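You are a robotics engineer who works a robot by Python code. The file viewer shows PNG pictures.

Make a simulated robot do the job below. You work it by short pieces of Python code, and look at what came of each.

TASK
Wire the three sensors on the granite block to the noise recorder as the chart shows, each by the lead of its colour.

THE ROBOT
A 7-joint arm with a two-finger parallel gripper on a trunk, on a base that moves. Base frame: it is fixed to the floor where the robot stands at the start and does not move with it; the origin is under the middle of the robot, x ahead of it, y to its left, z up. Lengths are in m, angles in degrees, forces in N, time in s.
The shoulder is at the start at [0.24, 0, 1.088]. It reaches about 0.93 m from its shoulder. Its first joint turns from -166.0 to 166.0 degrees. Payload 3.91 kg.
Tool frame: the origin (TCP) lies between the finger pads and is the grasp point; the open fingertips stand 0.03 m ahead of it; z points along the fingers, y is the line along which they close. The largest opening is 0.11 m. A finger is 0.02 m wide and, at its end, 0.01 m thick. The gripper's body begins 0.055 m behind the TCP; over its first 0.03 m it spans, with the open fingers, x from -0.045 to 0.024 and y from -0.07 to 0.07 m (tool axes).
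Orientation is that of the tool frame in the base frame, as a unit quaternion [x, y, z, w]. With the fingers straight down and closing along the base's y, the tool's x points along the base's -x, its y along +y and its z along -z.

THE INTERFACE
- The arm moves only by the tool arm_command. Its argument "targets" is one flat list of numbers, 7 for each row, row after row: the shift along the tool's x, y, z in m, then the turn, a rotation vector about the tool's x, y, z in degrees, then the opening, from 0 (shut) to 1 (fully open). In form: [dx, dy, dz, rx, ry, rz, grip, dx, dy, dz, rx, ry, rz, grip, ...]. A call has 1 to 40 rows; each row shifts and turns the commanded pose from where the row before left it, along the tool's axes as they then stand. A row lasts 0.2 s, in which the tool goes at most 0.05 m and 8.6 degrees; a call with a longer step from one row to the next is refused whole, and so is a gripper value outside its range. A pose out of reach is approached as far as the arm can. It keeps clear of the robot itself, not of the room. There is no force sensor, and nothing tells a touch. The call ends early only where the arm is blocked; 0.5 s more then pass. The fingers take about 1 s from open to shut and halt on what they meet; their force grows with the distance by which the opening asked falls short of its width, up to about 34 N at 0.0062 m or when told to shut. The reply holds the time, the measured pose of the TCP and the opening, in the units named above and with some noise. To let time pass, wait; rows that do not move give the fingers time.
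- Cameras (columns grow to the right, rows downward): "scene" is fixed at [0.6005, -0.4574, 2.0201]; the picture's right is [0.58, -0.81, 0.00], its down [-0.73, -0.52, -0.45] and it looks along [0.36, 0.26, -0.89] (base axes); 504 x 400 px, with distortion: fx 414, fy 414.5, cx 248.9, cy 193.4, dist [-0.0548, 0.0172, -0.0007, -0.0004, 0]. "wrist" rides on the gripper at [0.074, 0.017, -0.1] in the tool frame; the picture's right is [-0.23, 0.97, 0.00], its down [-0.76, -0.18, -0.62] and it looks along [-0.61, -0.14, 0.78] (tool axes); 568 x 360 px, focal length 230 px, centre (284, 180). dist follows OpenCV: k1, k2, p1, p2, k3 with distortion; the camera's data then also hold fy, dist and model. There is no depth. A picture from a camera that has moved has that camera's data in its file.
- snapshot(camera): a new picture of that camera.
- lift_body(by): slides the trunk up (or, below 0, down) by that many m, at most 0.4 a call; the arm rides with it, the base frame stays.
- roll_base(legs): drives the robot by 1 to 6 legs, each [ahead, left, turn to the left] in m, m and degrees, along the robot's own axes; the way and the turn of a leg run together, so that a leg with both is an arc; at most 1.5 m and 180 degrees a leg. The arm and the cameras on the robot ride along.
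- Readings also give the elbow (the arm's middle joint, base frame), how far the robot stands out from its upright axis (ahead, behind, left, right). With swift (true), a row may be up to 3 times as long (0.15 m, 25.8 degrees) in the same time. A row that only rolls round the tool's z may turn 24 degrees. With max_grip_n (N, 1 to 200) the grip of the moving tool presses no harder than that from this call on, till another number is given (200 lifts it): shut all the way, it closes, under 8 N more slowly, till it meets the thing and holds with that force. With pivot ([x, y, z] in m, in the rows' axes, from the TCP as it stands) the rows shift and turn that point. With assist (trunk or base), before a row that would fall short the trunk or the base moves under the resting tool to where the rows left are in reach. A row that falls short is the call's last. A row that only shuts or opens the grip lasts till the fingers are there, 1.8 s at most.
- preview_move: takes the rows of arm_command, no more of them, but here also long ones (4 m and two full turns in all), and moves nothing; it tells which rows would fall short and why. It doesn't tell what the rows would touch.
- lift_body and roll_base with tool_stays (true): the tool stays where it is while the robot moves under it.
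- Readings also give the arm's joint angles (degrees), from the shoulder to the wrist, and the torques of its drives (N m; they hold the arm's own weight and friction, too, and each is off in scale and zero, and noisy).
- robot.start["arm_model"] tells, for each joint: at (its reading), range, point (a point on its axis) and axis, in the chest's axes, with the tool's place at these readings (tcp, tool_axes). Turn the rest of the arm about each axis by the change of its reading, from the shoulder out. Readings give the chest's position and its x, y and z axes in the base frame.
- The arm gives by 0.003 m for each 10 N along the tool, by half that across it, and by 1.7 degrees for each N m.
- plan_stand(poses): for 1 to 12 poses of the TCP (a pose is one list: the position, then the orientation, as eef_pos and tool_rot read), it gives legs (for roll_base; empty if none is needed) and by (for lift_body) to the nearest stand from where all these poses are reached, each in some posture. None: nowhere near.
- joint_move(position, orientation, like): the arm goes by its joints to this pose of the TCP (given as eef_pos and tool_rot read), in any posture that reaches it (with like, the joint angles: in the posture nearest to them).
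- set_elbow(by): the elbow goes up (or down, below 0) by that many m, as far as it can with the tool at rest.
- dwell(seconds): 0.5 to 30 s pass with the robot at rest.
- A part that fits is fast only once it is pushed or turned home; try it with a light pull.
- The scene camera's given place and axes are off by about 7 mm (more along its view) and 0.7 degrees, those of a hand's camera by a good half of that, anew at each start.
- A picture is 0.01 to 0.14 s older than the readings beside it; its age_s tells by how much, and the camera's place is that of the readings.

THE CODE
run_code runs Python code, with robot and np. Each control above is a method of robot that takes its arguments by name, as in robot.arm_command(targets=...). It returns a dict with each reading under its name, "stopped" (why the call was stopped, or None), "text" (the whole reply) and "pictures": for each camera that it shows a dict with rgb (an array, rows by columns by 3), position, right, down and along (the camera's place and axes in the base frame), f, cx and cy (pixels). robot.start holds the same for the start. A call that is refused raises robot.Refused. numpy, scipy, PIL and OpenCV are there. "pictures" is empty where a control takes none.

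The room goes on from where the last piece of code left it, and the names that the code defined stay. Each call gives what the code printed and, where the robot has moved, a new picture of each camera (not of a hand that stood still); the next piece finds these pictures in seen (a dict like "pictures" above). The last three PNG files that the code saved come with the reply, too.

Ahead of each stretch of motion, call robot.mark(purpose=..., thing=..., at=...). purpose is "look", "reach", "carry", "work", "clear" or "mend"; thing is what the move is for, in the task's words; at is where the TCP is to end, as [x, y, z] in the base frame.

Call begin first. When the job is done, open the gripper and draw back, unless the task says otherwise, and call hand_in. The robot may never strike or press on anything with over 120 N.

Request:
begin()

```text
The code runs in /workdir/runs/start0.
time: 0.0
eef_pos: [0.3723, -0.2751, 1.0675]
tool_rot: [0.0, 1.0, 0.001, 0.001]
grip_width: 0.1097
joint angles: [0.4, 93.5, 57.3, 132.1, 64.2, 111.1, 41.6]
joint torques: [-0.09, 12.72, -5.96, -3.4, -0.1, -0.28, 0.1]
elbow: [0.5965, -0.0333, 1.1255]
trunk travel left (down, up): [-0.603, 0.08]
robot x, y, heading: [0.0011, -0.0008, -0.1]
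stands out: [0.666, 0.34, 0.34, 0.345]
chest position: [0.1393, -0.0002, 1.088]
chest axes: [[1.0, 0.0, 0.0], [0.0, 1.0, 0.0], [0.0, 0.0, 1.0]]
at 0 s; pictures: scene, wrist
```

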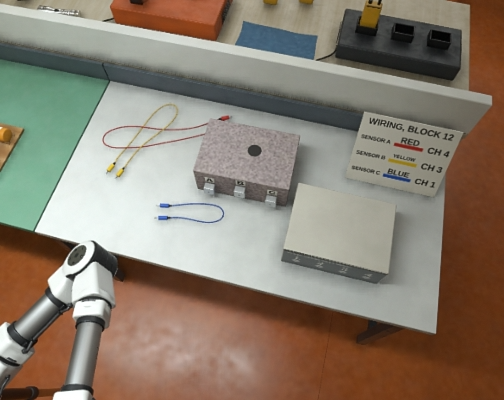

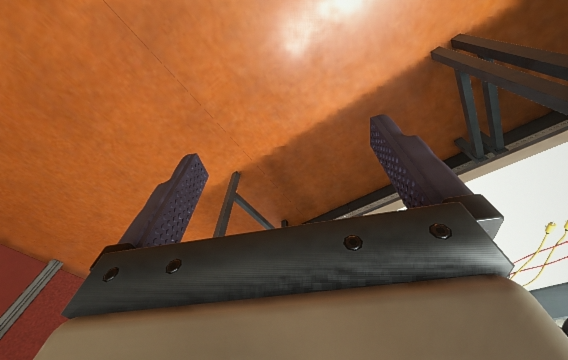

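```python
import cv2, json
from PIL import Image
s=robot.start
print({k:v for k,v in s.items() if k not in('pictures',)})
for k,p in s['pictures'].items():
    print(k,{a:b for a,b in p.items() if a!='rgb'})
def save(img,name,box=None,sc=3):
    if box is not None:
        img=img[box[1]:box[3],box[0]:box[2]]
    Image.fromarray(cv2.resize(img,None,fx=sc,fy=sc,interpolation=cv2.INTER_CUBIC)).save(name)
ims=[robot.snapshot(camera='scene')['pictures']['scene']['rgb'].astype(float) for i in range(8)]
sc0=np.mean(ims,0).clip(0,255).astype(np.uint8)
save(sc0,'a.png',(80,80,280,250),6)
save(sc0,'b.png',(260,90,480,300),6)
```

```text
{'stopped': None, 'text': 'time: 0.0\neef_pos: [0.3723, -0.2751, 1.0675]\ntool_rot: [0.0, 1.0, 0.001, 0.001]\ngrip_width: 0.1097\njoint angles: [0.4, 93.5, 57.3, 132.1, 64.2, 111.1, 41.6]\njoint torques: [-0.09, 12.72, -5.96, -3.4, -0.1, -0.28, 0.1]\nelbow: [0.5965, -0.0333, 1.1255]\ntrunk travel left (down, up): [-0.603, 0.08]\nrobot x, y, heading: [0.0011, -0.0008, -0.1]\nstands out: [0.666, 0.34, 0.34, 0.345]\nchest position: [0.1393, -0.0002, 1.088]\nchest axes: [[1.0, 0.0, 0.0], [0.0, 1.0, 0.0], [0.0, 0.0, 1.0]]', 'time': 0.0, 'eef_pos': [0.3723, -0.2751, 1.0675], 'tool_rot': [0.0, 1.0, 0.001, 0.001], 'grip_width': 0.1097, 'joint angles': [0.4, 93.5, 57.3, 132.1, 64.2, 111.1, 41.6], 'joint torques': [-0.09, 12.72, -5.96, -3.4, -0.1, -0.28, 0.1], 'elbow': [0.5965, -0.0333, 1.1255], 'trunk travel left (down, up)': [-0.603, 0.08], 'robot x, y, heading': [0.0011, -0.0008, -0.1], 'stands out': [0.666, 0.34, 0.34, 0.345], 'chest position': [0.1393, -0.0002, 1.088], 'chest axes': [[1.0, 0.0, 0.0], [0.0, 1.0, 0.0], [0.0, 0.0, 1.0]], 'arm_model': {'at': [0.41, 93.46, 57.29, 132.05, 64.19, 111.1, 41.65], 'range': [[-164.0, 164.0], [-66.0, 124.0], [-147.0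, 147.0], [2.0, 147.0], [-164.0, 164.0], [-115.0, 115.0], [-172.0, 172.0]], 'point': [[0.1, 0.0, 0.1], [0.1, 0.0, 0.0], [0.2078, -0.0008, 0.0065], [0.458, -0.0323, 0.0408], [0.4029, -0.1237, 0.0966], [0.2322, -0.2754, 0.1847], [0.2322, -0.2754, 0.1147]], 'axis': [[0.0, 0.0, -1.0], [-0.0072, -1.0, 0.0], [0.9981, -0.0072, 0.0604], [0.0469, -0.5408, -0.8399], [-0.6973, -0.6198, 0.3601], [0.6643, -0.7474, 0.0], [0.0, -0.0001, -1.0]], 'slides': [False, False, False, False, False, False, False], 'tcp': [0.2322, -0.2755, -0.0203], 'tool_axes': [[-1.0, 0.0003, 0.0], [0.0003, 1.0, -0.0001], [0.0, -0.0001, -1.0]]}}
scene {'position': array([ 0.6005, -0.4574,  2.0201]), 'right': array([ 0.5838, -0.8119,  0.    ]), 'down': array([-0.7262, -0.5221, -0.4473]), 'along': array([ 0.3631,  0.2611, -0.8944]), 'f': 414.0, 'cx': 248.9, 'cy': 193.4, 'fy': 414.5, 'dist': array([-0.0548,  0.0172, -0.0007, -0.0004,  0.    ]), 'model': 'radial', 'age_s': 0.029}
wrist {'position': array([ 0.2999, -0.2588,  1.1665]), 'right': array([ 2.284e-01,  9.736e-01, -8.000e-04]), 'down': array([ 0.7623, -0.1783,  0.6222]), 'along': array([ 0.6055, -0.1426, -0.7829]), 'f': 230.0, 'cx': 284.0, 'cy': 180.0, 'age_s': 0.024}
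at 0 s; pictures: a.png, b.png
```

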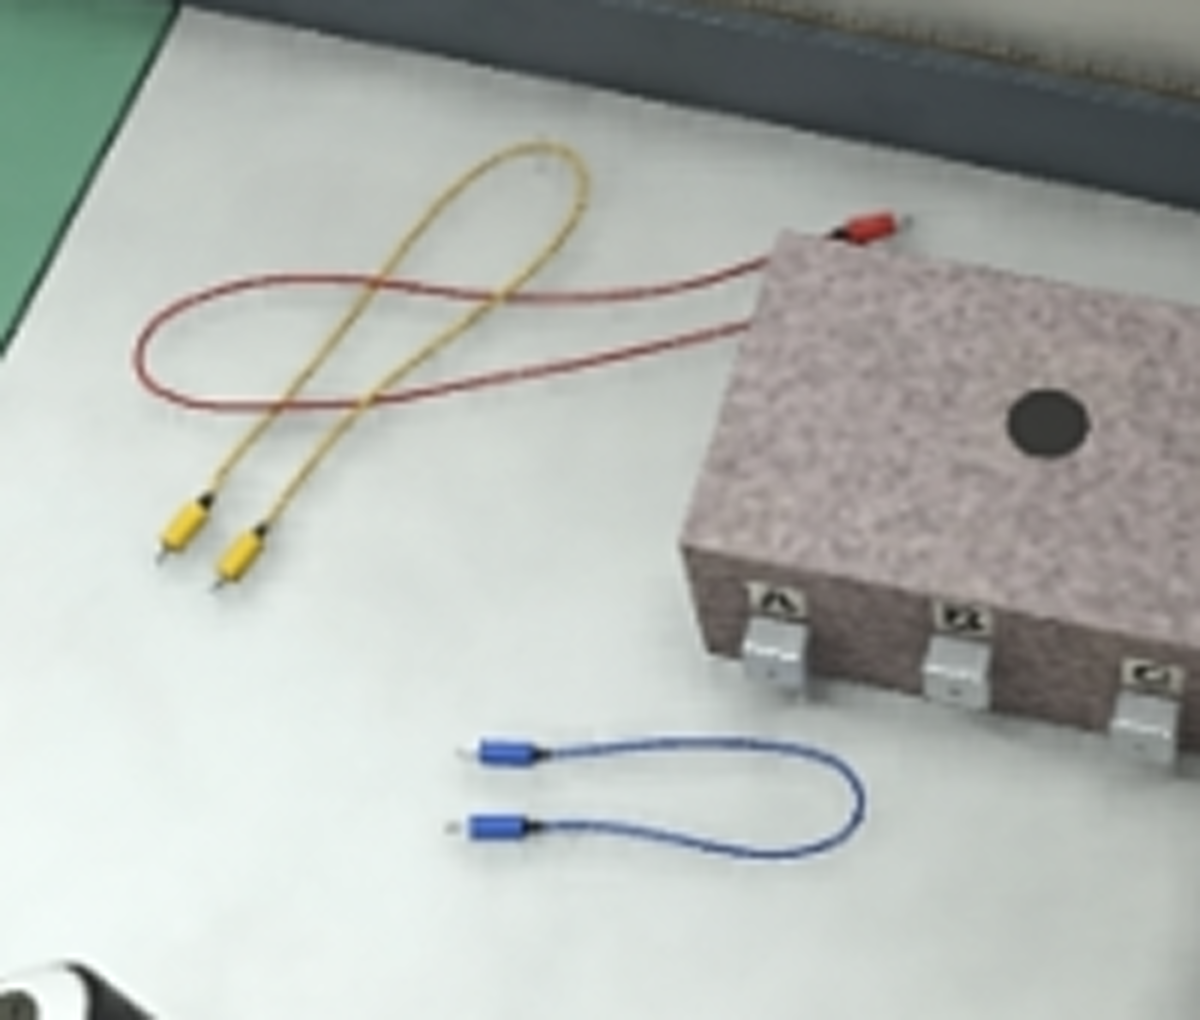

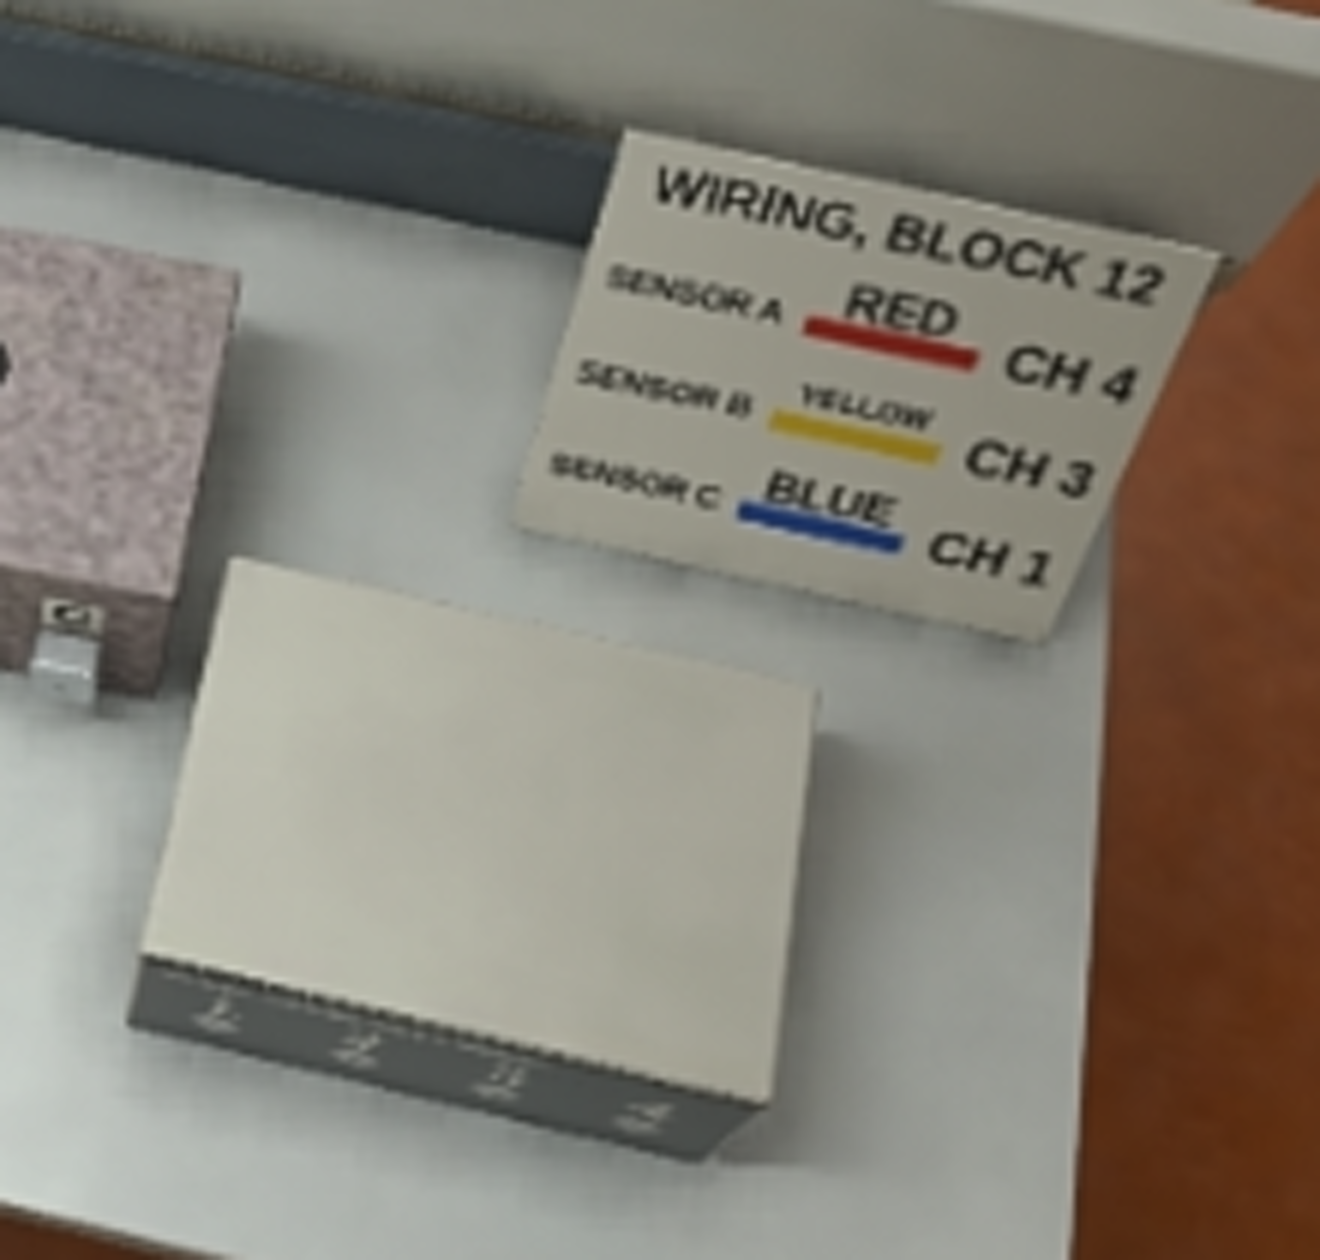

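```python
from scipy.spatial.transform import Rotation as Rot
def camR(p): return np.stack([p['right'],p['down'],p['along']],1)
def Kd(p):
    K=np.array([[p['f'],0,p['cx']],[0,p.get('fy',p['f']),p['cy']],[0,0,1.]])
    return K,np.array(p.get('dist',np.zeros(5)),float)
def ray(p,uv):
    K,d=Kd(p)
    n=cv2.undistortPoints(np.array(uv,float).reshape(1,1,2),K,d).ravel()
    v=camR(p)@np.array([n[0],n[1],1]);return v/np.linalg.norm(v)
def hit(p,uv,z):
    v=ray(p,uv);o=np.array(p['position']);return o+v*(z-o[2])/v[2]
def proj(p,X):
    K,d=Kd(p);X=np.array(X,float).reshape(-1,3)
    c=(X-p['position'])@camR(p)
    return cv2.projectPoints(c,np.zeros(3),np.zeros(3),K,d)[0].reshape(-1,2)
def tri(obs):
    A=np.zeros((3,3));b=np.zeros(3)
    for p,uv in obs:
        v=ray(p,uv);M=np.eye(3)-np.outer(v,v);A+=M;b+=M@p['position']
    X=np.linalg.solve(A,b)
    return X,[np.round(proj(p,X)[0]-uv,1) for p,uv in obs]
def snap(cam,n=6):
    ps=[robot.snapshot(camera=cam)['pictures'][cam] for i in range(n)]
    p=dict(ps[-1]);p['rgb']=np.mean([q['rgb'].astype(float) for q in ps],0).round().astype(np.uint8)
    for k in('position','right','down','along'): p[k]=np.mean([q[k] for q in ps],0)
    return p
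np.set_printoptions(precision=4,suppress=True,linewidth=150)
S0=snap('scene',10);W0=snap('wrist',10)
save(W0['rgb'],'a.png',(448,150,568,330),7)
save(S0['rgb'],'b.png',None,3)
```

```text
at 0 s; pictures: a.png, b.png
```

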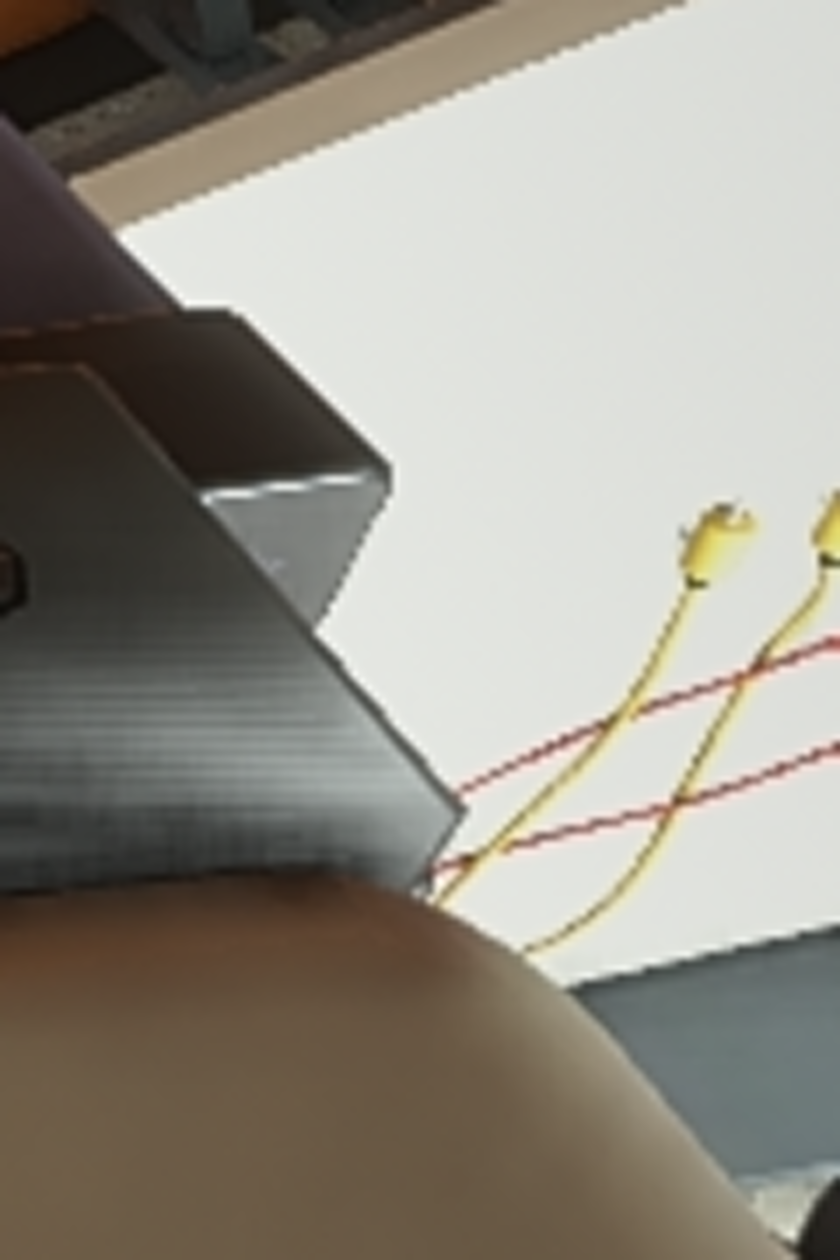

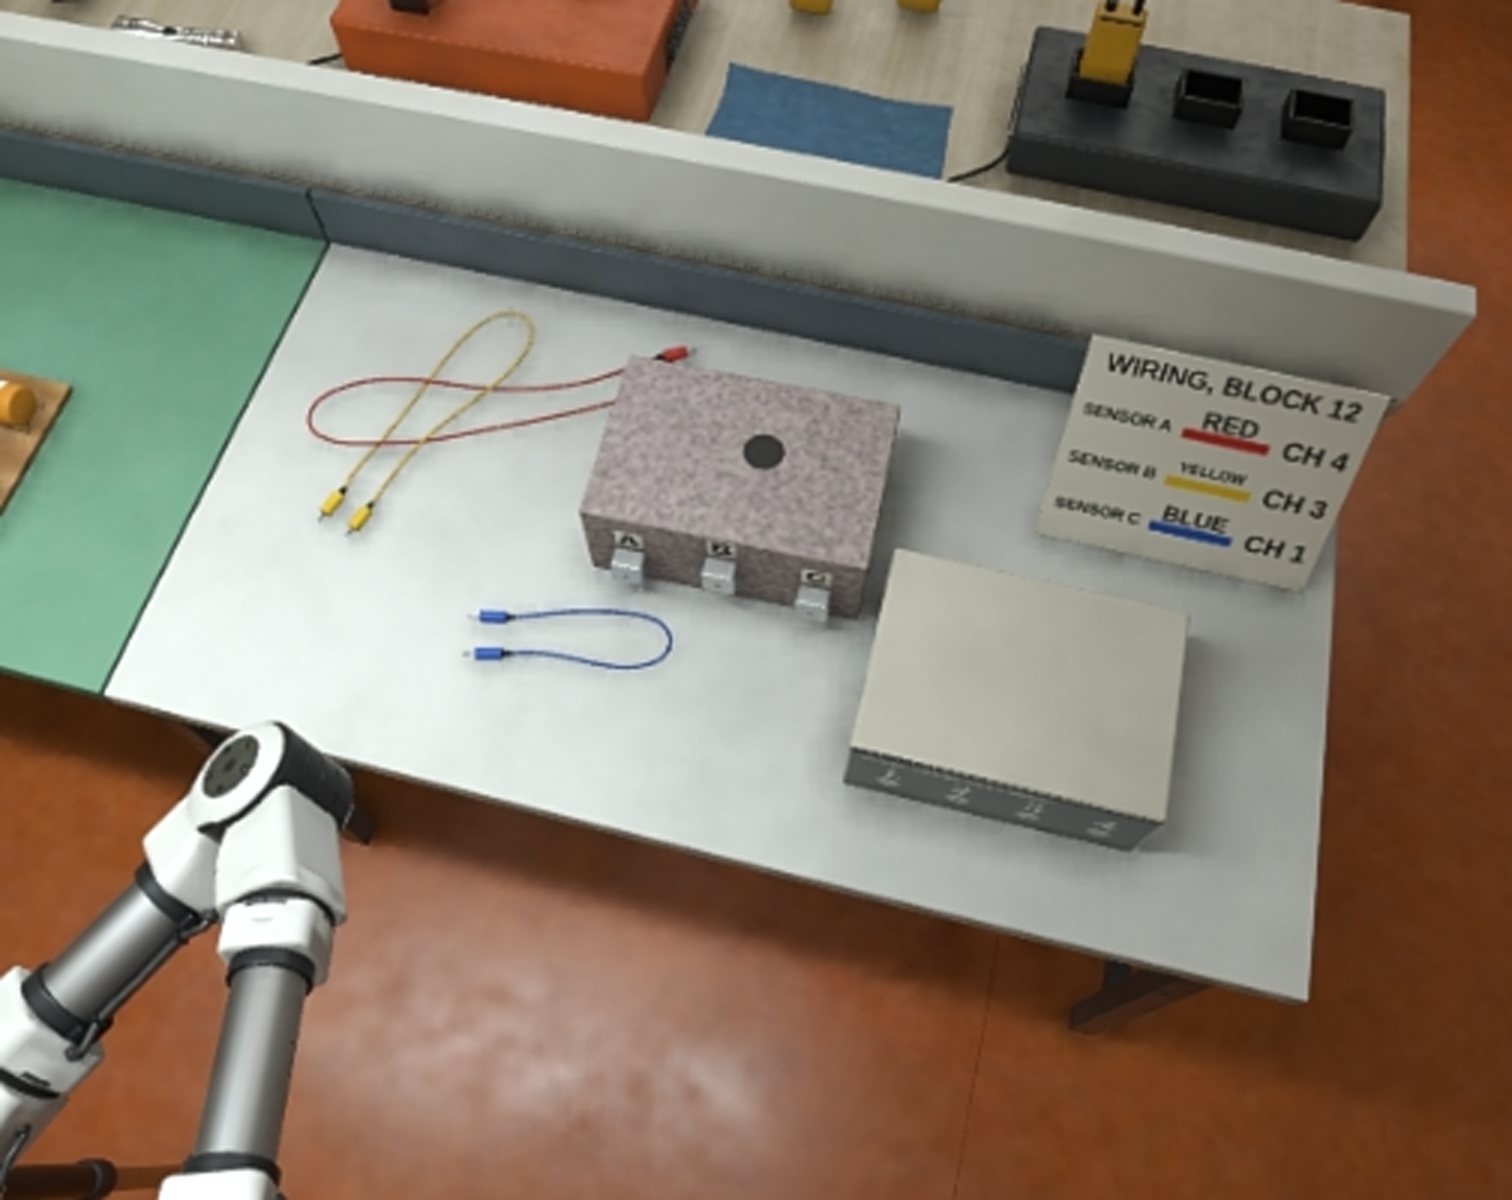

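```python
def z2(u,v,box,sc): return (box[0]+(u+.5)/sc-.5,box[1]+(v+.5)/sc-.5)
bs=(80,80);bw=(448,150)
for a,b in [((240,557),(717,545)),((368,402),(620,718)),((277,407),(757,670)),((503,297),(472,860)),((377,283),(680,802)),((262,530),(697,583))]:
    print(tri([(S0,z2(*a,bs,6)),(W0,z2(*b,bw,7))]))
```

```text
(array([0.9118, 0.3116, 0.7761]), [array([1.5, 0.4]), array([ 2.9, -0.3])])
(array([1.0343, 0.3276, 0.7721]), [array([0.9, 0.3]), array([ 1.6, -0.1])])
(array([0.9992, 0.3622, 0.7782]), [array([1.8, 0.5]), array([ 3.5, -0.2])])
(array([1.1378, 0.3075, 0.7755]), [array([1.3, 0.5]), array([2.3, 0. ])])
(array([1.1002, 0.3751, 0.778 ]), [array([1.6, 0.5]), array([ 2.9, -0.1])])
(array([0.932 , 0.3121, 0.7782]), [array([1.5, 0.4]), array([ 3. , -0.3])])
at 0 s; pictures: none, as the robot has not moved
```

```python
ZT=0.77
def topview(p,z,x0,x1,y0,y1,res=0.001,grid=0.1):
    xs=np.arange(x1,x0,-res);ys=np.arange(y1,y0,-res)
    X,Y=np.meshgrid(xs,ys,indexing='ij')
    P=np.stack([X.ravel(),Y.ravel(),np.full(X.size,z)],1)
    uv=proj(p,P).reshape(len(xs),len(ys),2).astype(np.float32)
    im=cv2.remap(p['rgb'],uv[...,0],uv[...,1],cv2.INTER_CUBIC)
    if grid:
        for x in np.arange(np.ceil(x0/grid)*grid,x1,grid):
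            r=int(round((x1-x)/res));cv2.line(im,(0,r),(len(ys),r),(0,160,160),1);cv2.putText(im,'%.2f'%x,(0,r-2),0,.45,(255,0,255),1)
        for y in np.arange(np.ceil(y0/grid)*grid,y1,grid):
            c=int(round((y1-y)/res));cv2.line(im,(c,0),(c,len(xs)),(0,160,160),1);cv2.putText(im,'%.2f'%y,(c+2,12),0,.45,(255,0,255),1)
    return im
Image.fromarray(topview(S0,ZT,0.2,1.6,-0.9,0.7,0.00125)).save('a.png')
for n,uv in dict(tl=(104,694),tr=(1308,1000),bl=(328,241),blk_fl=(593,566),blk_fr=(860,617),rec_fl=(845,782),rec_fr=(1133,848)).items():
    print(n,hit(S0,z2(*uv,(0,0),3),ZT))
def height(uv,base):
    zs=np.arange(ZT,ZT+.3,.001);P=np.array([[base[0],base[1],z] for z in zs]);e=np.linalg.norm(proj(S0,P)-uv,axis=1);return zs[e.argmin()],e.min()
print(height(z2(581,512,(0,0),3),hit(S0,z2(593,566,(0,0),3),ZT)))
print(height(z2(865,571,(0,0),3),hit(S0,z2(860,617,(0,0),3),ZT)))
print(height(z2(852,747,(0,0),3),hit(S0,z2(845,782,(0,0),3),ZT)))
print(height(z2(1165,820,(0,0),3),hit(S0,z2(1133,848,(0,0),3),ZT)))
```

```text
tl [0.5863 0.3972 0.77  ]
tr [ 1.0564 -0.8041  0.77  ]
bl [1.1915 0.6486 0.77  ]
blk_fl [1.0213 0.0611 0.77  ]
blk_fr [ 1.1447 -0.2196  0.77  ]
rec_fl [ 0.9773 -0.3115  0.77  ]
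rec_fr [ 1.0906 -0.5909  0.77  ]
(np.float64(0.8930000000000001), np.float64(0.37054173499242155))
(np.float64(0.8810000000000001), np.float64(1.253122626808268))
(np.float64(0.8810000000000001), np.float64(0.3822818472976791))
(np.float64(0.8770000000000001), np.float64(0.30487352287401936))
at 0 s; pictures: a.png
```

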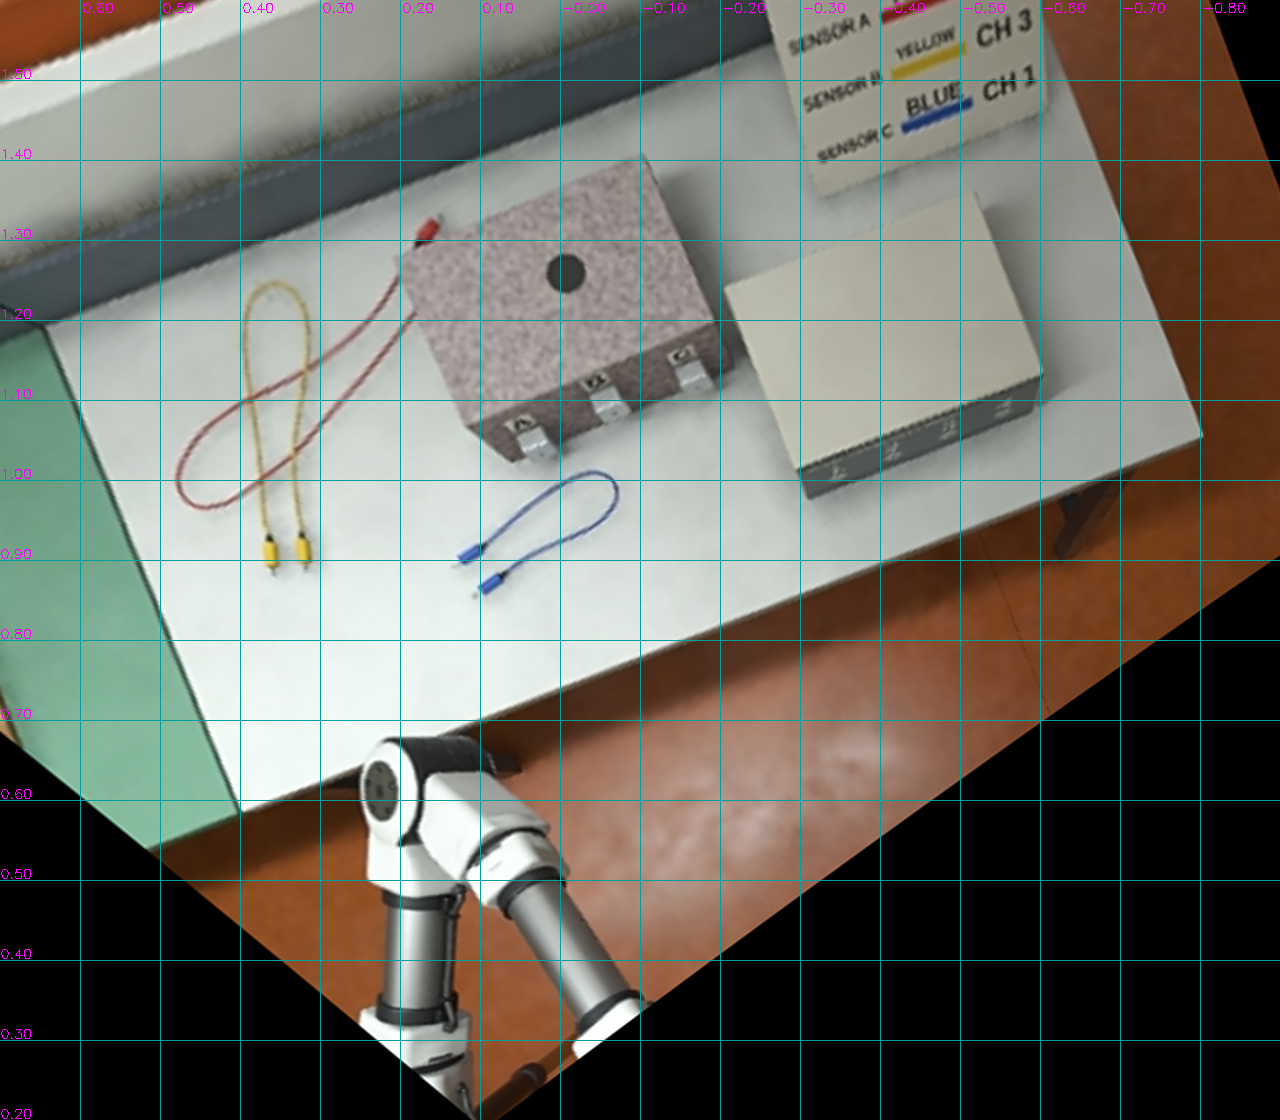

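```python
from scipy.optimize import least_squares
AM=robot.start['arm_model']
q0=np.array(AM['at']);AX=np.array(AM['axis']);AX/=np.linalg.norm(AX,axis=1)[:,None];PT=np.array(AM['point']);RNG=np.array(AM['range'])
def rotm(a,th):
    K=np.array([[0,-a[2],a[1]],[a[2],0,-a[0]],[-a[1],a[0],0]]);return np.eye(3)+np.sin(th)*K+(1-np.cos(th))*K@K
def fk(q,full=False):
    R=np.eye(3);t=np.zeros(3);pts=[];axs=[]
    for i in range(7):
        pts.append(R@PT[i]+t);axs.append(R@AX[i])
        Ri=rotm(AX[i],np.radians(q[i]-q0[i]));t=R@(PT[i]-Ri@PT[i])+t;R=R@Ri
    p=R@np.array(AM['tcp'])+t;Rt=R@np.array(AM['tool_axes']).T
    return (p,Rt,np.array(pts),np.array(axs)) if full else (p,Rt)
print(fk(np.zeros(7),True))
TH=np.radians(21.4)
Rz=lambda a:Rot.from_euler('z',a,degrees=True).as_matrix()
RB=Rz(21.4)
def B(X): return np.array(X,float)@RB      # base->bench
def Wd(X): return np.array(X,float)@RB.T   # bench->base
def Rtool(yaw,tilt):  # yaw: pin direction in the bench frame; tilt: fingers lean toward pin direction
    return RB@Rz(yaw)@Rot.from_euler('y',-tilt,degrees=True).as_matrix()@np.diag([-1.,1,-1])
print(Rtool(-21.4,20))
def topB(p,z,u0,u1,v0,v1,res=0.001,grid=0.1):
    xs=np.arange(u1,u0,-res);ys=np.arange(v1,v0,-res)
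    X,Y=np.meshgrid(xs,ys,indexing='ij')
    P=Wd(np.stack([X.ravel(),Y.ravel(),np.full(X.size,z)],1))
    uv=proj(p,P).reshape(len(xs),len(ys),2).astype(np.float32)
    bad=(((P-p['position'])@p['along'])<=0.01).reshape(X.shape);uv[bad]=-10
    im=cv2.remap(p['rgb'],uv[...,0],uv[...,1],cv2.INTER_CUBIC)
    if grid:
        ov=im.copy()
        for x in np.arange(np.ceil(u0/grid)*grid,u1,grid):
            r=int(round((u1-x)/res));cv2.line(ov,(0,r),(len(ys),r),(0,160,160),1);cv2.putText(ov,'%.2f'%x,(0,r-2),0,.45,(255,0,255),1)
        for y in np.arange(np.ceil(v0/grid)*grid,v1,grid):
            c=int(round((v1-y)/res));cv2.line(ov,(c,0),(c,len(xs)),(0,160,160),1);cv2.putText(ov,'%.2f'%y,(c+2,12),0,.45,(255,0,255),1)
        im=cv2.addWeighted(im,.4,ov,.6,0)
    return im
Image.fromarray(topB(S0,ZT+.005,0.55,1.45,-1.2,0.25,0.001)).save('a.png')
save((255*(W0['rgb']/255.)**.6).astype(np.uint8)[::-1,::-1],'b.png',None,2.5)
for n,uv in dict(blkTfl=(581,512),blkTfr=(865,571),blkTbl=(630,356),blkTbr=(900,407)).items(): print(n,B(hit(S0,z2(*uv,(0,0),3),0.89)))
for n,uv in dict(recTfl=(852,747),recTfr=(1165,820),recTbl=(896,549),recTbr=(1190,615)).items(): print(n,B(hit(S0,z2(*uv,(0,0),3),0.88)))
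```

```text
(array([ 0.1002, -0.0001, -0.925 ]), array([[-1.    ,  0.    ,  0.0001],
       [ 0.    ,  1.    , -0.0001],
       [-0.0001, -0.0001, -1.    ]]), array([[ 0.1   ,  0.    ,  0.1   ],
       [ 0.1   ,  0.    ,  0.    ],
       [ 0.1   , -0.    , -0.108 ],
       [ 0.1353,  0.    , -0.36  ],
       [ 0.1001,  0.    , -0.4752],
       [ 0.1001,  0.    , -0.72  ],
       [ 0.1001,  0.    , -0.79  ]]), array([[ 0.    ,  0.    , -1.    ],
       [-0.    , -1.    ,  0.    ],
       [ 0.0001, -0.    , -1.    ],
       [-0.    , -1.    ,  0.    ],
       [ 0.    , -0.0001, -1.    ],
       [-0.    , -1.    ,  0.0001],
       [ 0.0001, -0.0001, -1.    ]]))
[[-0.9397  0.      0.342 ]
 [-0.      1.      0.    ]
 [-0.342   0.     -0.9397]]
blkTfl [ 0.975 -0.316  0.89 ]
blkTfr [ 0.9807 -0.6185  0.89  ]
blkTbl [ 1.1802 -0.3077  0.89  ]
blkTbr [ 1.1876 -0.6143  0.89  ]
recTfl [ 0.7965 -0.6455  0.88  ]
recTfr [ 0.798  -0.9479  0.88  ]
recTbl [ 1.019  -0.6443  0.88  ]
recTbr [ 1.0187 -0.9506  0.88  ]
at 0 s; pictures: a.png, b.png
```

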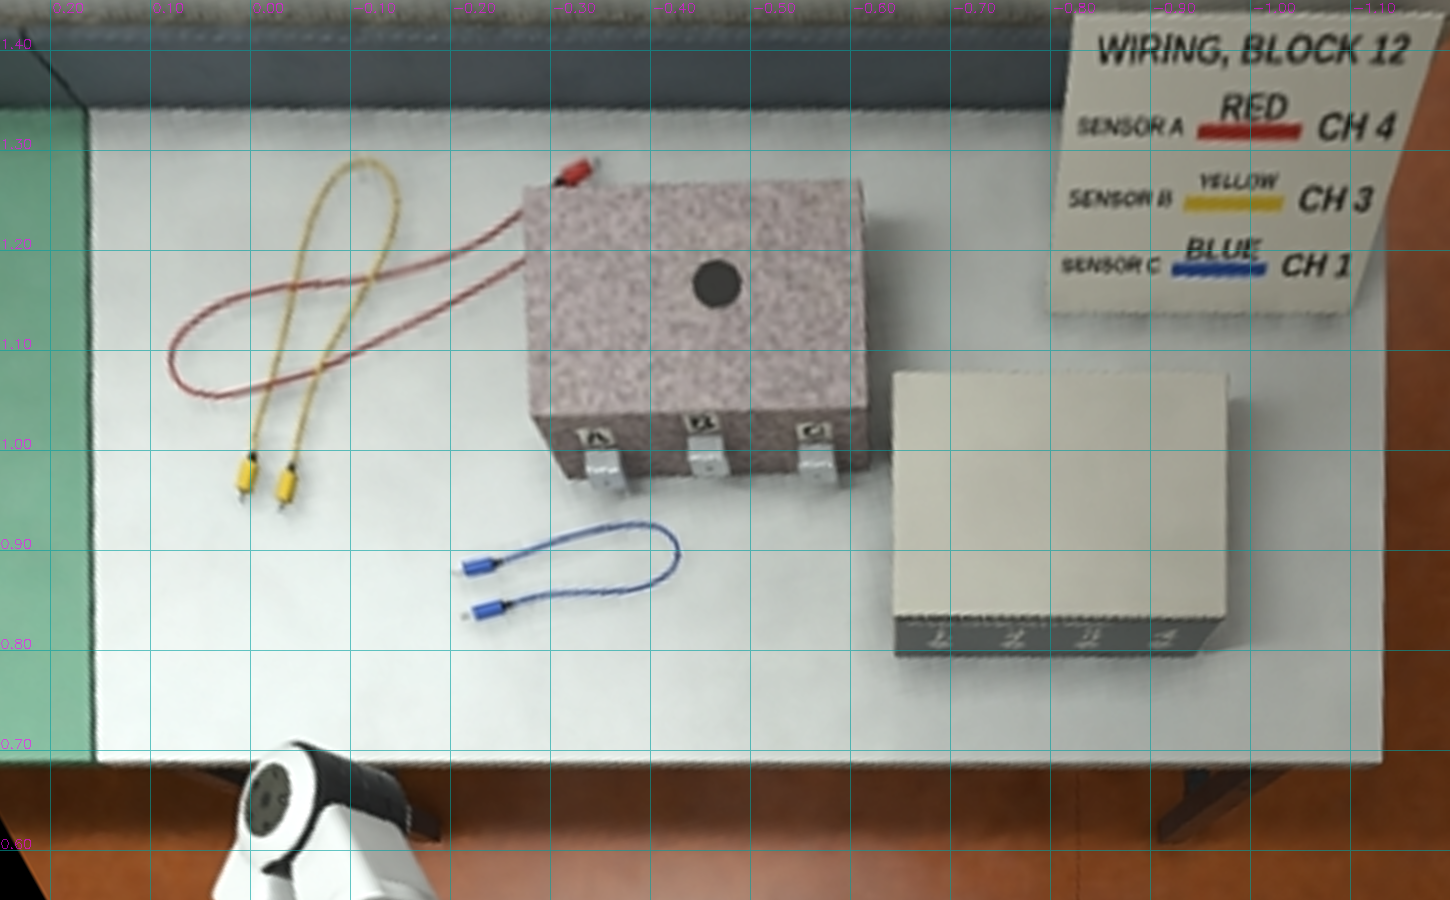

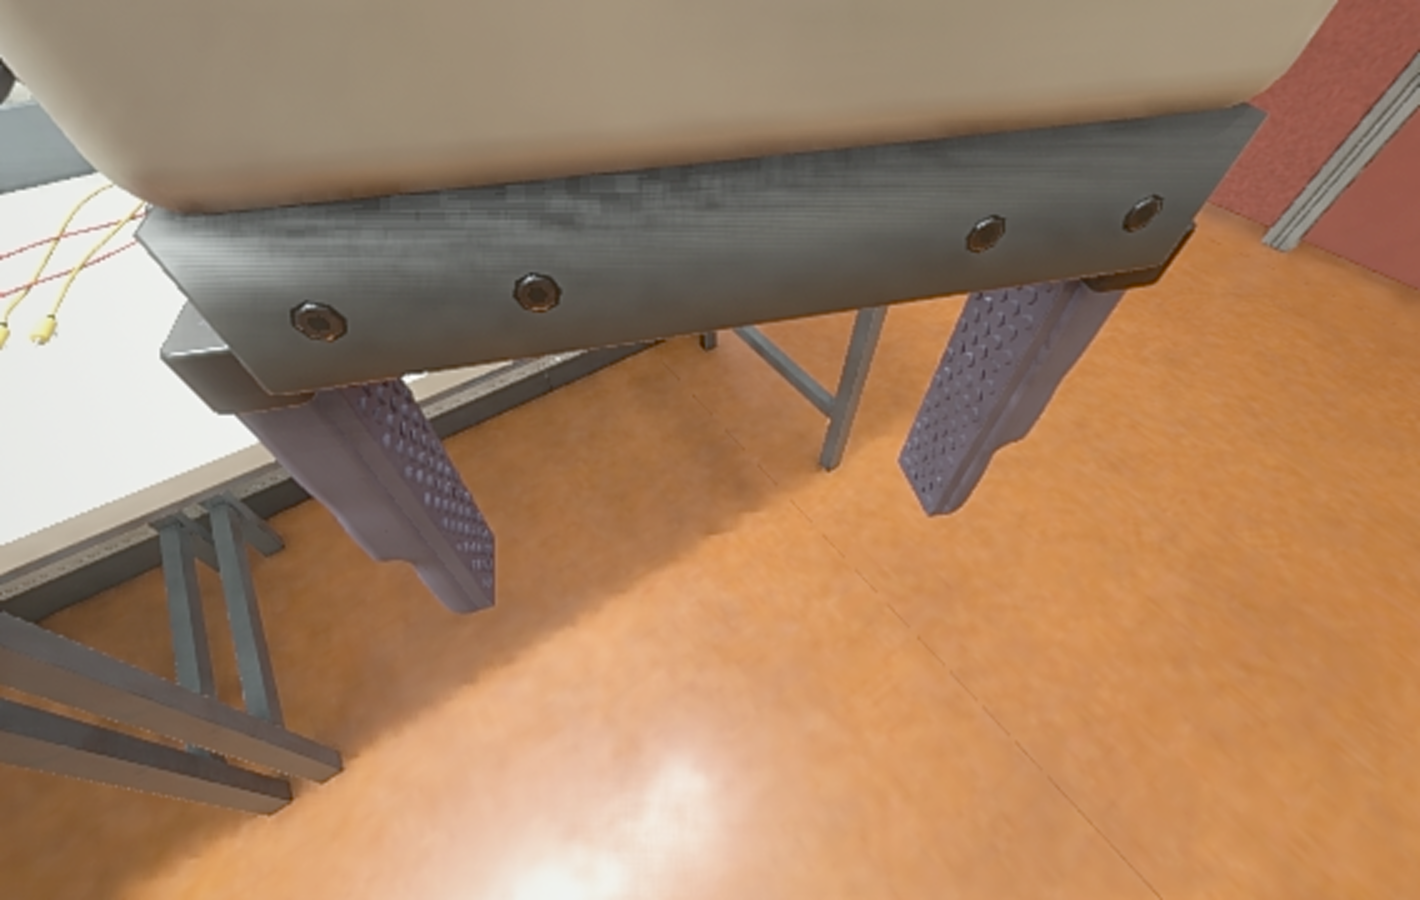

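```python
def Ry_(a): # rotation about -y by a (rad)
    c,s=np.cos(a),np.sin(a);return np.array([[c,0,-s],[0,1,0],[s,0,c]])
def Rz_(a): # about -z
    c,s=np.cos(a),np.sin(a);return np.array([[c,s,0],[-s,c,0],[0,0,1]])
def zyz(R,sg):
    b=sg*np.arccos(np.clip(R[2,2],-1,1))
    # R=Rz_(a)Ry_(b)Rz_(c)
    a=np.arctan2(R[1,2]*sg,-R[0,2]*sg); c=np.arctan2(R[2,1]*sg,R[2,0]*sg)
    return a,b,c
EO=0.0353;R0=np.diag([-1.,1,-1])
def ik(p,R,sw,flip=1):
    # p,R relative to the shoulder in chest axes; sw: swivel (0 = elbow up, + = to the left)
    w=p-0.205*R[:,2];d=np.linalg.norm(w);L=np.hypot(.36,EO)
    if d>=2*L-1e-3: return None
    q4=2*np.arccos(d/2/L)-2*np.arctan2(EO,.36)*(-1)
    e0=np.array([EO,0,-.36]);w0=e0+Ry_(q4)@np.array([-EO,0,-.36])
    n=w/d;up=np.array([0,0,1.])-n[2]*n;up/=np.linalg.norm(up);lf=np.cross(up,n)
    s=np.radians(sw);ed=np.cos(s)*up+np.sin(s)*lf
    n0=w0/np.linalg.norm(w0);ed0=e0-(e0@n0)*n0;ed0/=np.linalg.norm(ed0)
    R3=np.stack([n,ed,np.cross(n,ed)],1)@np.stack([n0,ed0,np.cross(n0,ed0)],1).T
    a,b,c=zyz(R3,1)
    Rw=(R3@Ry_(q4)).T@R@R0.T
    e,f,g=zyz(Rw,flip)
    return np.degrees([a,b,c,q4,e,f,g])
p,R=fk(q0)
for sw in (60,90,100,110,120): print(sw,ik(p-np.array([.1,0,0]),R,sw))
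q=ik(p-np.array([.1,0,0]),R,100);print(fk(q),p,q0)
```

```text
60 [-17.625  126.9537  68.0408 132.0553  48.903   79.5779  62.0824]
90 [ -4.8024 102.1328  61.0869 132.0553  61.091  102.1287  46.4874]
100 [ -0.1059  94.2661  57.6871 132.0553  63.9363 110.2371  42.1007]
110 [  5.0421  86.7166  53.6598 132.0553  66.2607 118.5273  37.8809]
120 [ 10.7939  79.5829  48.9003 132.0553  68.0468 126.9505  33.6676]
(array([ 0.2322, -0.2755, -0.0203]), array([[-1.    ,  0.0003,  0.0002],
       [ 0.0003,  1.    , -0.0002],
       [-0.0002, -0.0002, -1.    ]])) [ 0.2322 -0.2755 -0.0203] [  0.41  93.46  57.29 132.05  64.19 111.1   41.65]
at 0 s; pictures: none, as the robot has not moved
```

```python
def Rt(yaw,tilt,roll=0):  # in bench frame -> base; roll about the pin direction
    return RB@Rz(yaw)@Rot.from_euler('x',roll,degrees=True).as_matrix()@Rot.from_euler('y',-tilt,degrees=True).as_matrix()@np.diag([-1.,1,-1])
TL=22
keys=dict(b1=((.883,-.228,.80),101),ch1=((.77,-.69,.835),0),b2=((.8,-.3,.8),80),C=((.925,-.57,.84),0),y1=((.962,-.036,.8),166),ch3=((.77,-.83,.835),0),y2=((.85,-.2,.8),80),Bs=((.925,-.47,.85),0),r1=((1.272,-.318,.8),-58),ch4=((.77,-.9,.835),0),r2=((1.15,-.25,.8),-20),A=((.925,-.37,.84),0))
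def margins(q): return np.min(np.minimum(q-RNG[:,0],RNG[:,1]-q))
def best(sh,hd,P,yaw,flip,side,tilt=TL):
    Rc=RB@Rz(hd);p=Rc.T@(Wd(P)-Wd(sh));R=Rc.T@Rt(yaw,tilt);out=[]
    for sw in np.arange(10,125,5)*side:
        q=ik(p,R,sw,flip)
        if q is None: return (-99,0,None)
        out.append((margins(q),sw,q))
    return max(out,key=lambda t:t[0])
for side in(1,-1):
  for flip in(1,-1):
    res=[]
    for us in(.45,.5,.55,.6):
      for vs in(-.25,-.35,-.45,-.55):
        for zs in (1.088,1.16):
          m=[best((us,vs,zs),0,P,y,flip,side)[0] for P,y in keys.values()]
          res.append((min(m),us,vs,zs,np.round(m)))
    res.sort(key=lambda t:-t[0])
    print('side',side,'flip',flip)
    for r in res[:4]: print(r)
print(list(keys))
```

```text
side 1 flip 1
(np.float64(7.824314043029489), 0.55, -0.25, 1.16, array([21., 32.,  8., 34., 30., 34., 11., 21., 37., 36., 27., 13.]))
(np.float64(3.4912452206680484), 0.55, -0.35, 1.16, array([21., 22.,  3., 22., 29., 32., 12., 12., 32., 33., 10.,  9.]))
(np.float64(2.247265237793897), 0.55, -0.25, 1.088, array([16., 26.,  2., 30., 25., 29.,  5., 18., 33., 30., 24.,  9.]))
(np.float64(1.6763239954776452), 0.6, -0.25, 1.16, array([13., 30.,  2., 28., 29., 32.,  3., 14., 27., 34., 32.,  6.]))
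side 1 flip -1
(np.float64(2.8795785451265914), 0.55, -0.25, 1.16, array([ 3., 32.,  8., 34.,  4., 34., 11., 21., 37., 36., 51., 13.]))
(np.float64(1.6763239954776452), 0.6, -0.25, 1.16, array([ 6., 30.,  2., 28.,  7., 32.,  3., 14., 52., 34., 45.,  6.]))
(np.float64(1.4446946704033223), 0.55, -0.35, 1.16, array([13., 22.,  3., 22.,  1., 32., 12., 12., 32., 33., 52.,  9.]))
(np.float64(-0.6431228541881922), 0.55, -0.25, 1.088, array([-1., 26.,  2., 30.,  5., 29.,  5., 18., 45., 30., 45.,  9.]))
side -1 flip 1
(np.float64(7.824314043029489), 0.55, -0.25, 1.16, array([21., 18.,  8., 13., 37., 36., 11., 21., 37., 46., 41., 13.]))
(np.float64(3.4912452206680484), 0.55, -0.35, 1.16, array([21.,  6.,  3., 22., 39., 23., 12., 12., 32., 32., 41.,  9.]))
(np.float64(2.247265237793897), 0.55, -0.25, 1.088, array([16., 15.,  2.,  7., 34., 33.,  5., 18., 38., 41., 39.,  9.]))
(np.float64(1.6763239954776452), 0.6, -0.25, 1.16, array([13., 22.,  2., 12., 39., 39.,  3., 14., 41., 45., 39.,  6.]))
side -1 flip -1
(np.float64(7.824314043029489), 0.55, -0.25, 1.16, array([21., 38.,  8., 34., 37., 47., 11., 21., 37., 46., 44., 13.]))
(np.float64(3.4912452206680484), 0.55, -0.35, 1.16, array([21., 22.,  3., 22., 39., 40., 12., 12., 32., 46., 41.,  9.]))
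(np.float64(2.247265237793897), 0.55, -0.25, 1.088, array([16., 36.,  2., 31., 34., 42.,  5., 18., 38., 41., 39.,  9.]))
(np.float64(1.6763239954776452), 0.6, -0.25, 1.16, array([13., 32.,  2., 28., 39., 43.,  3., 14., 41., 45., 42.,  6.]))
['b1', 'ch1', 'b2', 'C', 'y1', 'ch3', 'y2', 'Bs', 'r1', 'ch4', 'r2', 'A']
at 0 s; pictures: none, as the robot has not moved
```

```python
def show(sh,hd,names,sw,flip=1,tilt=TL):
    Rc=RB@Rz(hd)
    for n in names:
        P,yaw=keys[n];q=ik(Rc.T@(Wd(P)-Wd(sh)),Rc.T@Rt(yaw,tilt),sw,flip)
        print(' ',n,None if q is None else np.round(q),None if q is None else round(margins(q)))
for sh in[(.42,-.38,1.13),(.45,-.42,1.16)]:
  for sw in(60,85):
    print(sh,sw);show(sh,0,list(keys),sw)
for sh in[(.6,-.1,1.13),(.6,0.0,1.13),(.6,-.25,1.13)]:
  for sw in(60,85):
    print(sh,sw);show(sh,0,['r1','ch4','r2','A'],sw)
```

```text
(0.42, -0.38, 1.13) 60
  b1 [-53. 102. 122. 103.  97.  76.  29.] 22
  ch1 [ -3. 107. 119. 119. 110.  67.  58.] 17
  b2 [-53. 105. 123. 125. 108.  74.  25.] 19
  C [-23. 106. 118. 108. 108.  57.  87.] 18
  y1 [-42.  87. 122.  32.  74.  91.  25.] 24
  ch3 [ 18. 103. 119.  95. 100.  68.  64.] 21
  y2 [-62. 103. 122. 114. 108.  70.  44.] 21
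  Bs [-38. 108. 117. 115. 110.  54.  95.] 16
  r1 None None
  ch4 [ 28. 100. 120.  80.  96.  69.  70.] 24
  r2 [ -33.   90.  122.   46.   60.   46. -165.] 7
  A [-52. 107. 118. 116. 111.  49. 106.] 17
(0.42, -0.38, 1.13) 85
  b1 [-61.  84. 106. 103. 112.  94.  34.] 21
  ch1 [-11.  87. 105. 119. 121.  87.  68.] 28
  b2 [-63.  85. 111. 125. 119.  95.  34.] 20
  C [-30.  87. 103. 108. 119.  76.  96.] 37
  y1 [-44.  80.  98.  32.  98.  98.  25.] 17
  ch3 [ 11.  86. 102.  95. 116.  86.  70.] 29
  y2 [-71.  84. 108. 114. 121.  89.  52.] 26
  Bs [-45.  88. 102. 115. 119.  73. 104.] 32
  r1 None None
  ch4 [ 22.  85. 100.  80. 114.  85.  74.] 30
  r2 [ -37.   81.   99.   46.   86.   56. -168.] 4
  A [-59.  87. 104. 116. 119.  68. 116.] 31
(0.45, -0.42, 1.16) 60
  b1 [-59.  99. 125. 105. 102.  73.  30.] 22
  ch1 [ -5. 105. 123. 126. 118.  67.  51.] 19
  b2 [-60. 102. 128. 128. 117.  73.  26.] 19
  C [-28. 104. 121. 115. 116.  56.  82.] 20
  y1 [-46.  84. 122.  32.  76.  88.  29.] 25
  ch3 [ 15. 102. 121. 105. 106.  68.  55.] 22
  y2 [-68. 101. 125. 115. 115.  68.  46.] 22
  Bs [-44. 106. 120. 120. 118.  52.  92.] 18
  r1 None None
  ch4 [ 24. 100. 121.  91. 101.  68.  61.] 24
  r2 [ -39.   89.  123.   51.   62.   43. -163.] 9
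  A [-58. 105. 121. 120. 118.  47. 105.] 19
(0.45, -0.42, 1.16) 85
  b1 [-68.  82. 109. 105. 117.  92.  36.] 23
  ch1 [-15.  85. 110. 126. 126.  86.  63.] 21
  b2 [-72.  83. 116. 128. 126.  92.  38.] 19
  C [-37.  85. 107. 115. 125.  74.  94.] 32
  y1 [-48.  78.  99.  32. 100.  95.  29.] 20
  ch3 [  7.  84. 106. 105. 120.  86.  63.] 29
  y2 [-78.  82. 112. 115. 126.  86.  56.] 29
  Bs [-53.  86. 107. 120. 124.  71. 105.] 27
  r1 None None
  ch4 [ 17.  84. 104.  91. 117.  85.  67.] 30
  r2 [ -43.   79.  101.   51.   87.   53. -167.] 5
  A [-67.  85. 108. 120. 123.  65. 118.] 27
(0.6, -0.1, 1.13) 60
  r1 [ -11.   93.  122.   58.   60.   44. -158.] 14
  ch4 None None
  r2 [-28. 101. 122. 101. 107.  44. 118.] 23
  A [ -8. 109. 118. 128. 113.  68.  54.] 15
(0.6, -0.1, 1.13) 85
  r1 [ -15.   82.  100.   58.   85.   56. -163.] 9
  ch4 None None
  r2 [-36.  84. 105. 101. 117.  62. 127.] 40
  A [-16.  88. 106. 128. 122.  88.  65.] 19
(0.6, 0.0, 1.13) 60
  r1 [   3.   90.  122.   44.   58.   47. -160.] 12
  ch4 None None
  r2 [-15. 100. 122.  93. 104.  47. 112.] 24
  A [  7. 107. 118. 113. 106.  69.  56.] 17
(0.6, 0.0, 1.13) 85
  r1 [  -0.   81.   99.   44.   84.   56. -164.] 8
  ch4 None None
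  r2 [-22.  83. 104.  93. 117.  64. 120.] 41
  A [ -0.  87. 103. 113. 118.  88.  64.] 27
(0.6, -0.25, 1.13) 60
  r1 [ -27.   94.  122.   64.   57.   45. -145.] 25
  ch4 [ 57.  96. 121.  58.  89.  76.  65.] 26
  r2 [-47. 102. 122. 104. 103.  39. 136.] 22
  A [-35. 110. 120. 143. 126.  65.  62.] 4
(0.6, -0.25, 1.13) 85
  r1 [ -32.   82.  101.   64.   82.   57. -151.] 21
  ch4 [ 53.  84.  99.  58. 111.  88.  67.] 27
  r2 [-55.  84. 106. 104. 113.  58. 144.] 28
  A [-45.  88. 110. 143. 129.  84.  77.] 4
at 0 s; pictures: none, as the robot has not moved
```

```python
def state(n=6):
    rs=[robot.snapshot(camera='wrist') for i in range(n)]
    p=np.mean([r['eef_pos'] for r in rs],0);R=Rot.from_quat([r['tool_rot'] for r in rs]).mean().as_matrix()
    pic=dict(rs[-1]['pictures']['wrist']);pic['rgb']=np.mean([r['pictures']['wrist']['rgb'].astype(float) for r in rs],0).round().astype(np.uint8)
    for k in('position','right','down','along'): pic[k]=np.mean([r['pictures']['wrist'][k] for r in rs],0)
    pic['p']=p;pic['R']=R;pic['g']=np.mean([r['grip_width'] for r in rs]);pic['q']=np.mean([r['joint angles'] for r in rs],0);pic['tau']=np.mean([r['joint torques'] for r in rs],0)
    pic['sd']=np.std([r['eef_pos'] for r in rs],0);pic['last']={k:v for k,v in rs[-1].items() if k not in('pictures','text')}
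    return pic
W0=state(10);print(W0['sd'],W0['p'])
CAM_T=W0['R'].T@(W0['position']-W0['p']);CAM_R=W0['R'].T@camR(W0);print(CAM_T,CAM_R)
tgt=Wd([.20,-.28,0])[:2];th=np.radians(21.4)
leg=(Rz(-10.7)[:2,:2]@tgt)/(np.sin(th/2)/(th/2))
robot.mark(purpose='reach',thing='blue lead',at=list(map(float,Wd([.883,-.228,.805]))))
r=robot.roll_base(legs=[[float(leg[0]),float(leg[1]),21.4]])
print(r['text'],tgt)
W1=state(8);save(W1['rgb'][::-1,::-1],'a.png',None,2.5)
```

```text
Traceback (most recent call last):
  File "code9", line 10, in <module>
    W0=state(10);print(W0['sd'],W0['p'])
  File "code9", line 4, in state
    p=np.mean([r['eef_pos'] for r in rs],0);R=Rot.from_quat([r['tool_rot'] for r in rs]).mean().as_matrix()
               ~^^^^^^^^^^^
KeyError: 'eef_pos'
at 0 s; pictures: none, as the robot has not moved
```

```python
r=robot.snapshot(camera='wrist');print(r.keys(),r['text'])
for i in range(4):
    p=robot.snapshot(camera='wrist')['pictures']['wrist'];print(p['position'],p['along'],p['right'])
p=robot.start['pictures']['wrist'];R=Rot.from_quat(robot.start['tool_rot']).as_matrix()
print(R.T@(p['position']-robot.start['eef_pos']),R.T@camR(p))
print(robot.preview_move(targets=[0,0,0,0,0,0,1]))
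print([m for m in dir(robot) if not m.startswith('_')])
```

```text
dict_keys(['stopped', 'text', 'taken', 'pictures']) taken
[ 0.2999 -0.2588  1.1665] [ 0.6055 -0.1426 -0.7829] [ 0.2284  0.9736 -0.0008]
[ 0.2999 -0.2588  1.1665] [ 0.6055 -0.1426 -0.7829] [ 0.2284  0.9736 -0.0008]
[ 0.2999 -0.2588  1.1665] [ 0.6055 -0.1426 -0.7829] [ 0.2284  0.9736 -0.0008]
[ 0.2999 -0.2588  1.1665] [ 0.6055 -0.1426 -0.7829] [ 0.2284  0.9736 -0.0008]
[ 0.0722  0.0165 -0.0991] [[-0.2284 -0.7635 -0.6039]
 [ 0.9736 -0.1771 -0.1442]
 [ 0.0032 -0.621   0.7838]]
{'stopped': None, 'text': 'every row is in reach', 'every row is in reach': '', 'pictures': {}}
['Refused', 'start']
at 0 s; pictures: scene, wrist
```

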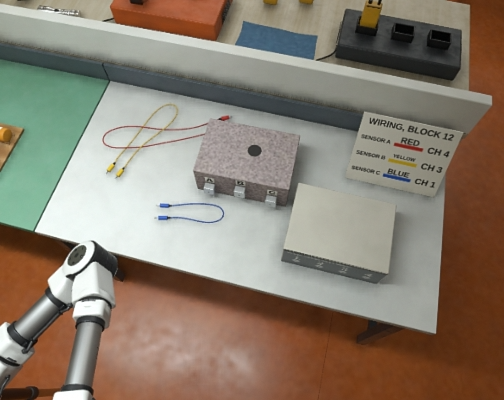

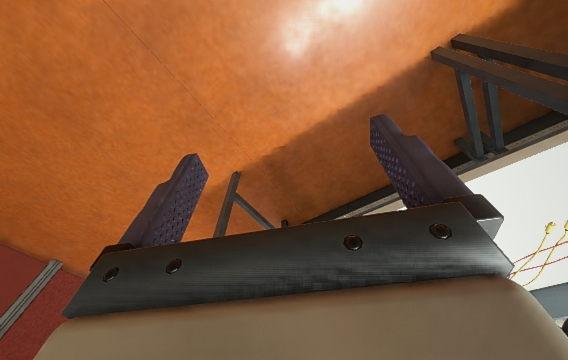

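```python
LOG=[];LAST=robot.start
def state(n=6):
    pic=snap('wrist',n);r=LAST
    pic['p']=np.array(r['eef_pos']);pic['R']=Rot.from_quat(r['tool_rot']).as_matrix();pic['g']=r['grip_width'];pic['q']=np.array(r['joint angles']);pic['tau']=np.array(r['joint torques'])
    pic['rd']={k:v for k,v in r.items() if k not in('pictures','text','arm_model')}
    LOG.append(pic);return pic
W0=state(10)
tgt=Wd([.20,-.28,0])[:2];th=np.radians(21.4)
leg=(Rz(-10.7)[:2,:2]@tgt)/(np.sin(th/2)/(th/2))
robot.mark(purpose='reach',thing='blue lead',at=list(map(float,Wd([.883,-.228,.805]))))
LAST=r=robot.roll_base(legs=[[float(leg[0]),float(leg[1]),21.4]])
print(r['text'],tgt)
W1=state(8);save(W1['rgb'][::-1,::-1],'a.png',None,2.5)
for w in LOG: print(w['R'].T@(w['position']-w['p']),Rot.from_matrix(w['R'].T@camR(w)).as_rotvec(degrees=True))
```

```text
time: 2.4
eef_pos: [0.7374, -0.3187, 1.0666]
tool_rot: [-0.181, 0.983, 0.0, -0.001]
grip_width: 0.1097
joint angles: [0.4, 93.4, 57.3, 132.0, 64.2, 111.1, 41.7]
joint torques: [0.16, 13.0, -5.79, -2.88, -0.17, -0.25, 0.12]
elbow: [0.8618, -0.0111, 1.1296]
trunk travel left (down, up): [-0.603, 0.08]
robot x, y, heading: [0.2919, -0.1926, 21.1]
stands out: [0.667, 0.34, 0.34, 0.346]
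chest position: [0.4219, -0.1428, 1.0876]
chest axes: [[0.934, 0.3573, -0.0011], [-0.3573, 0.934, 0.0009], [0.0014, -0.0004, 1.0]] [ 0.2884 -0.1877]
[ 0.0722  0.0165 -0.0991] [-27.1127 -34.5303  98.7917]
[ 0.0734  0.0155 -0.0994] [-27.4544 -34.4457  98.7379]
at 2 s; pictures: scene, wrist, a.png
```

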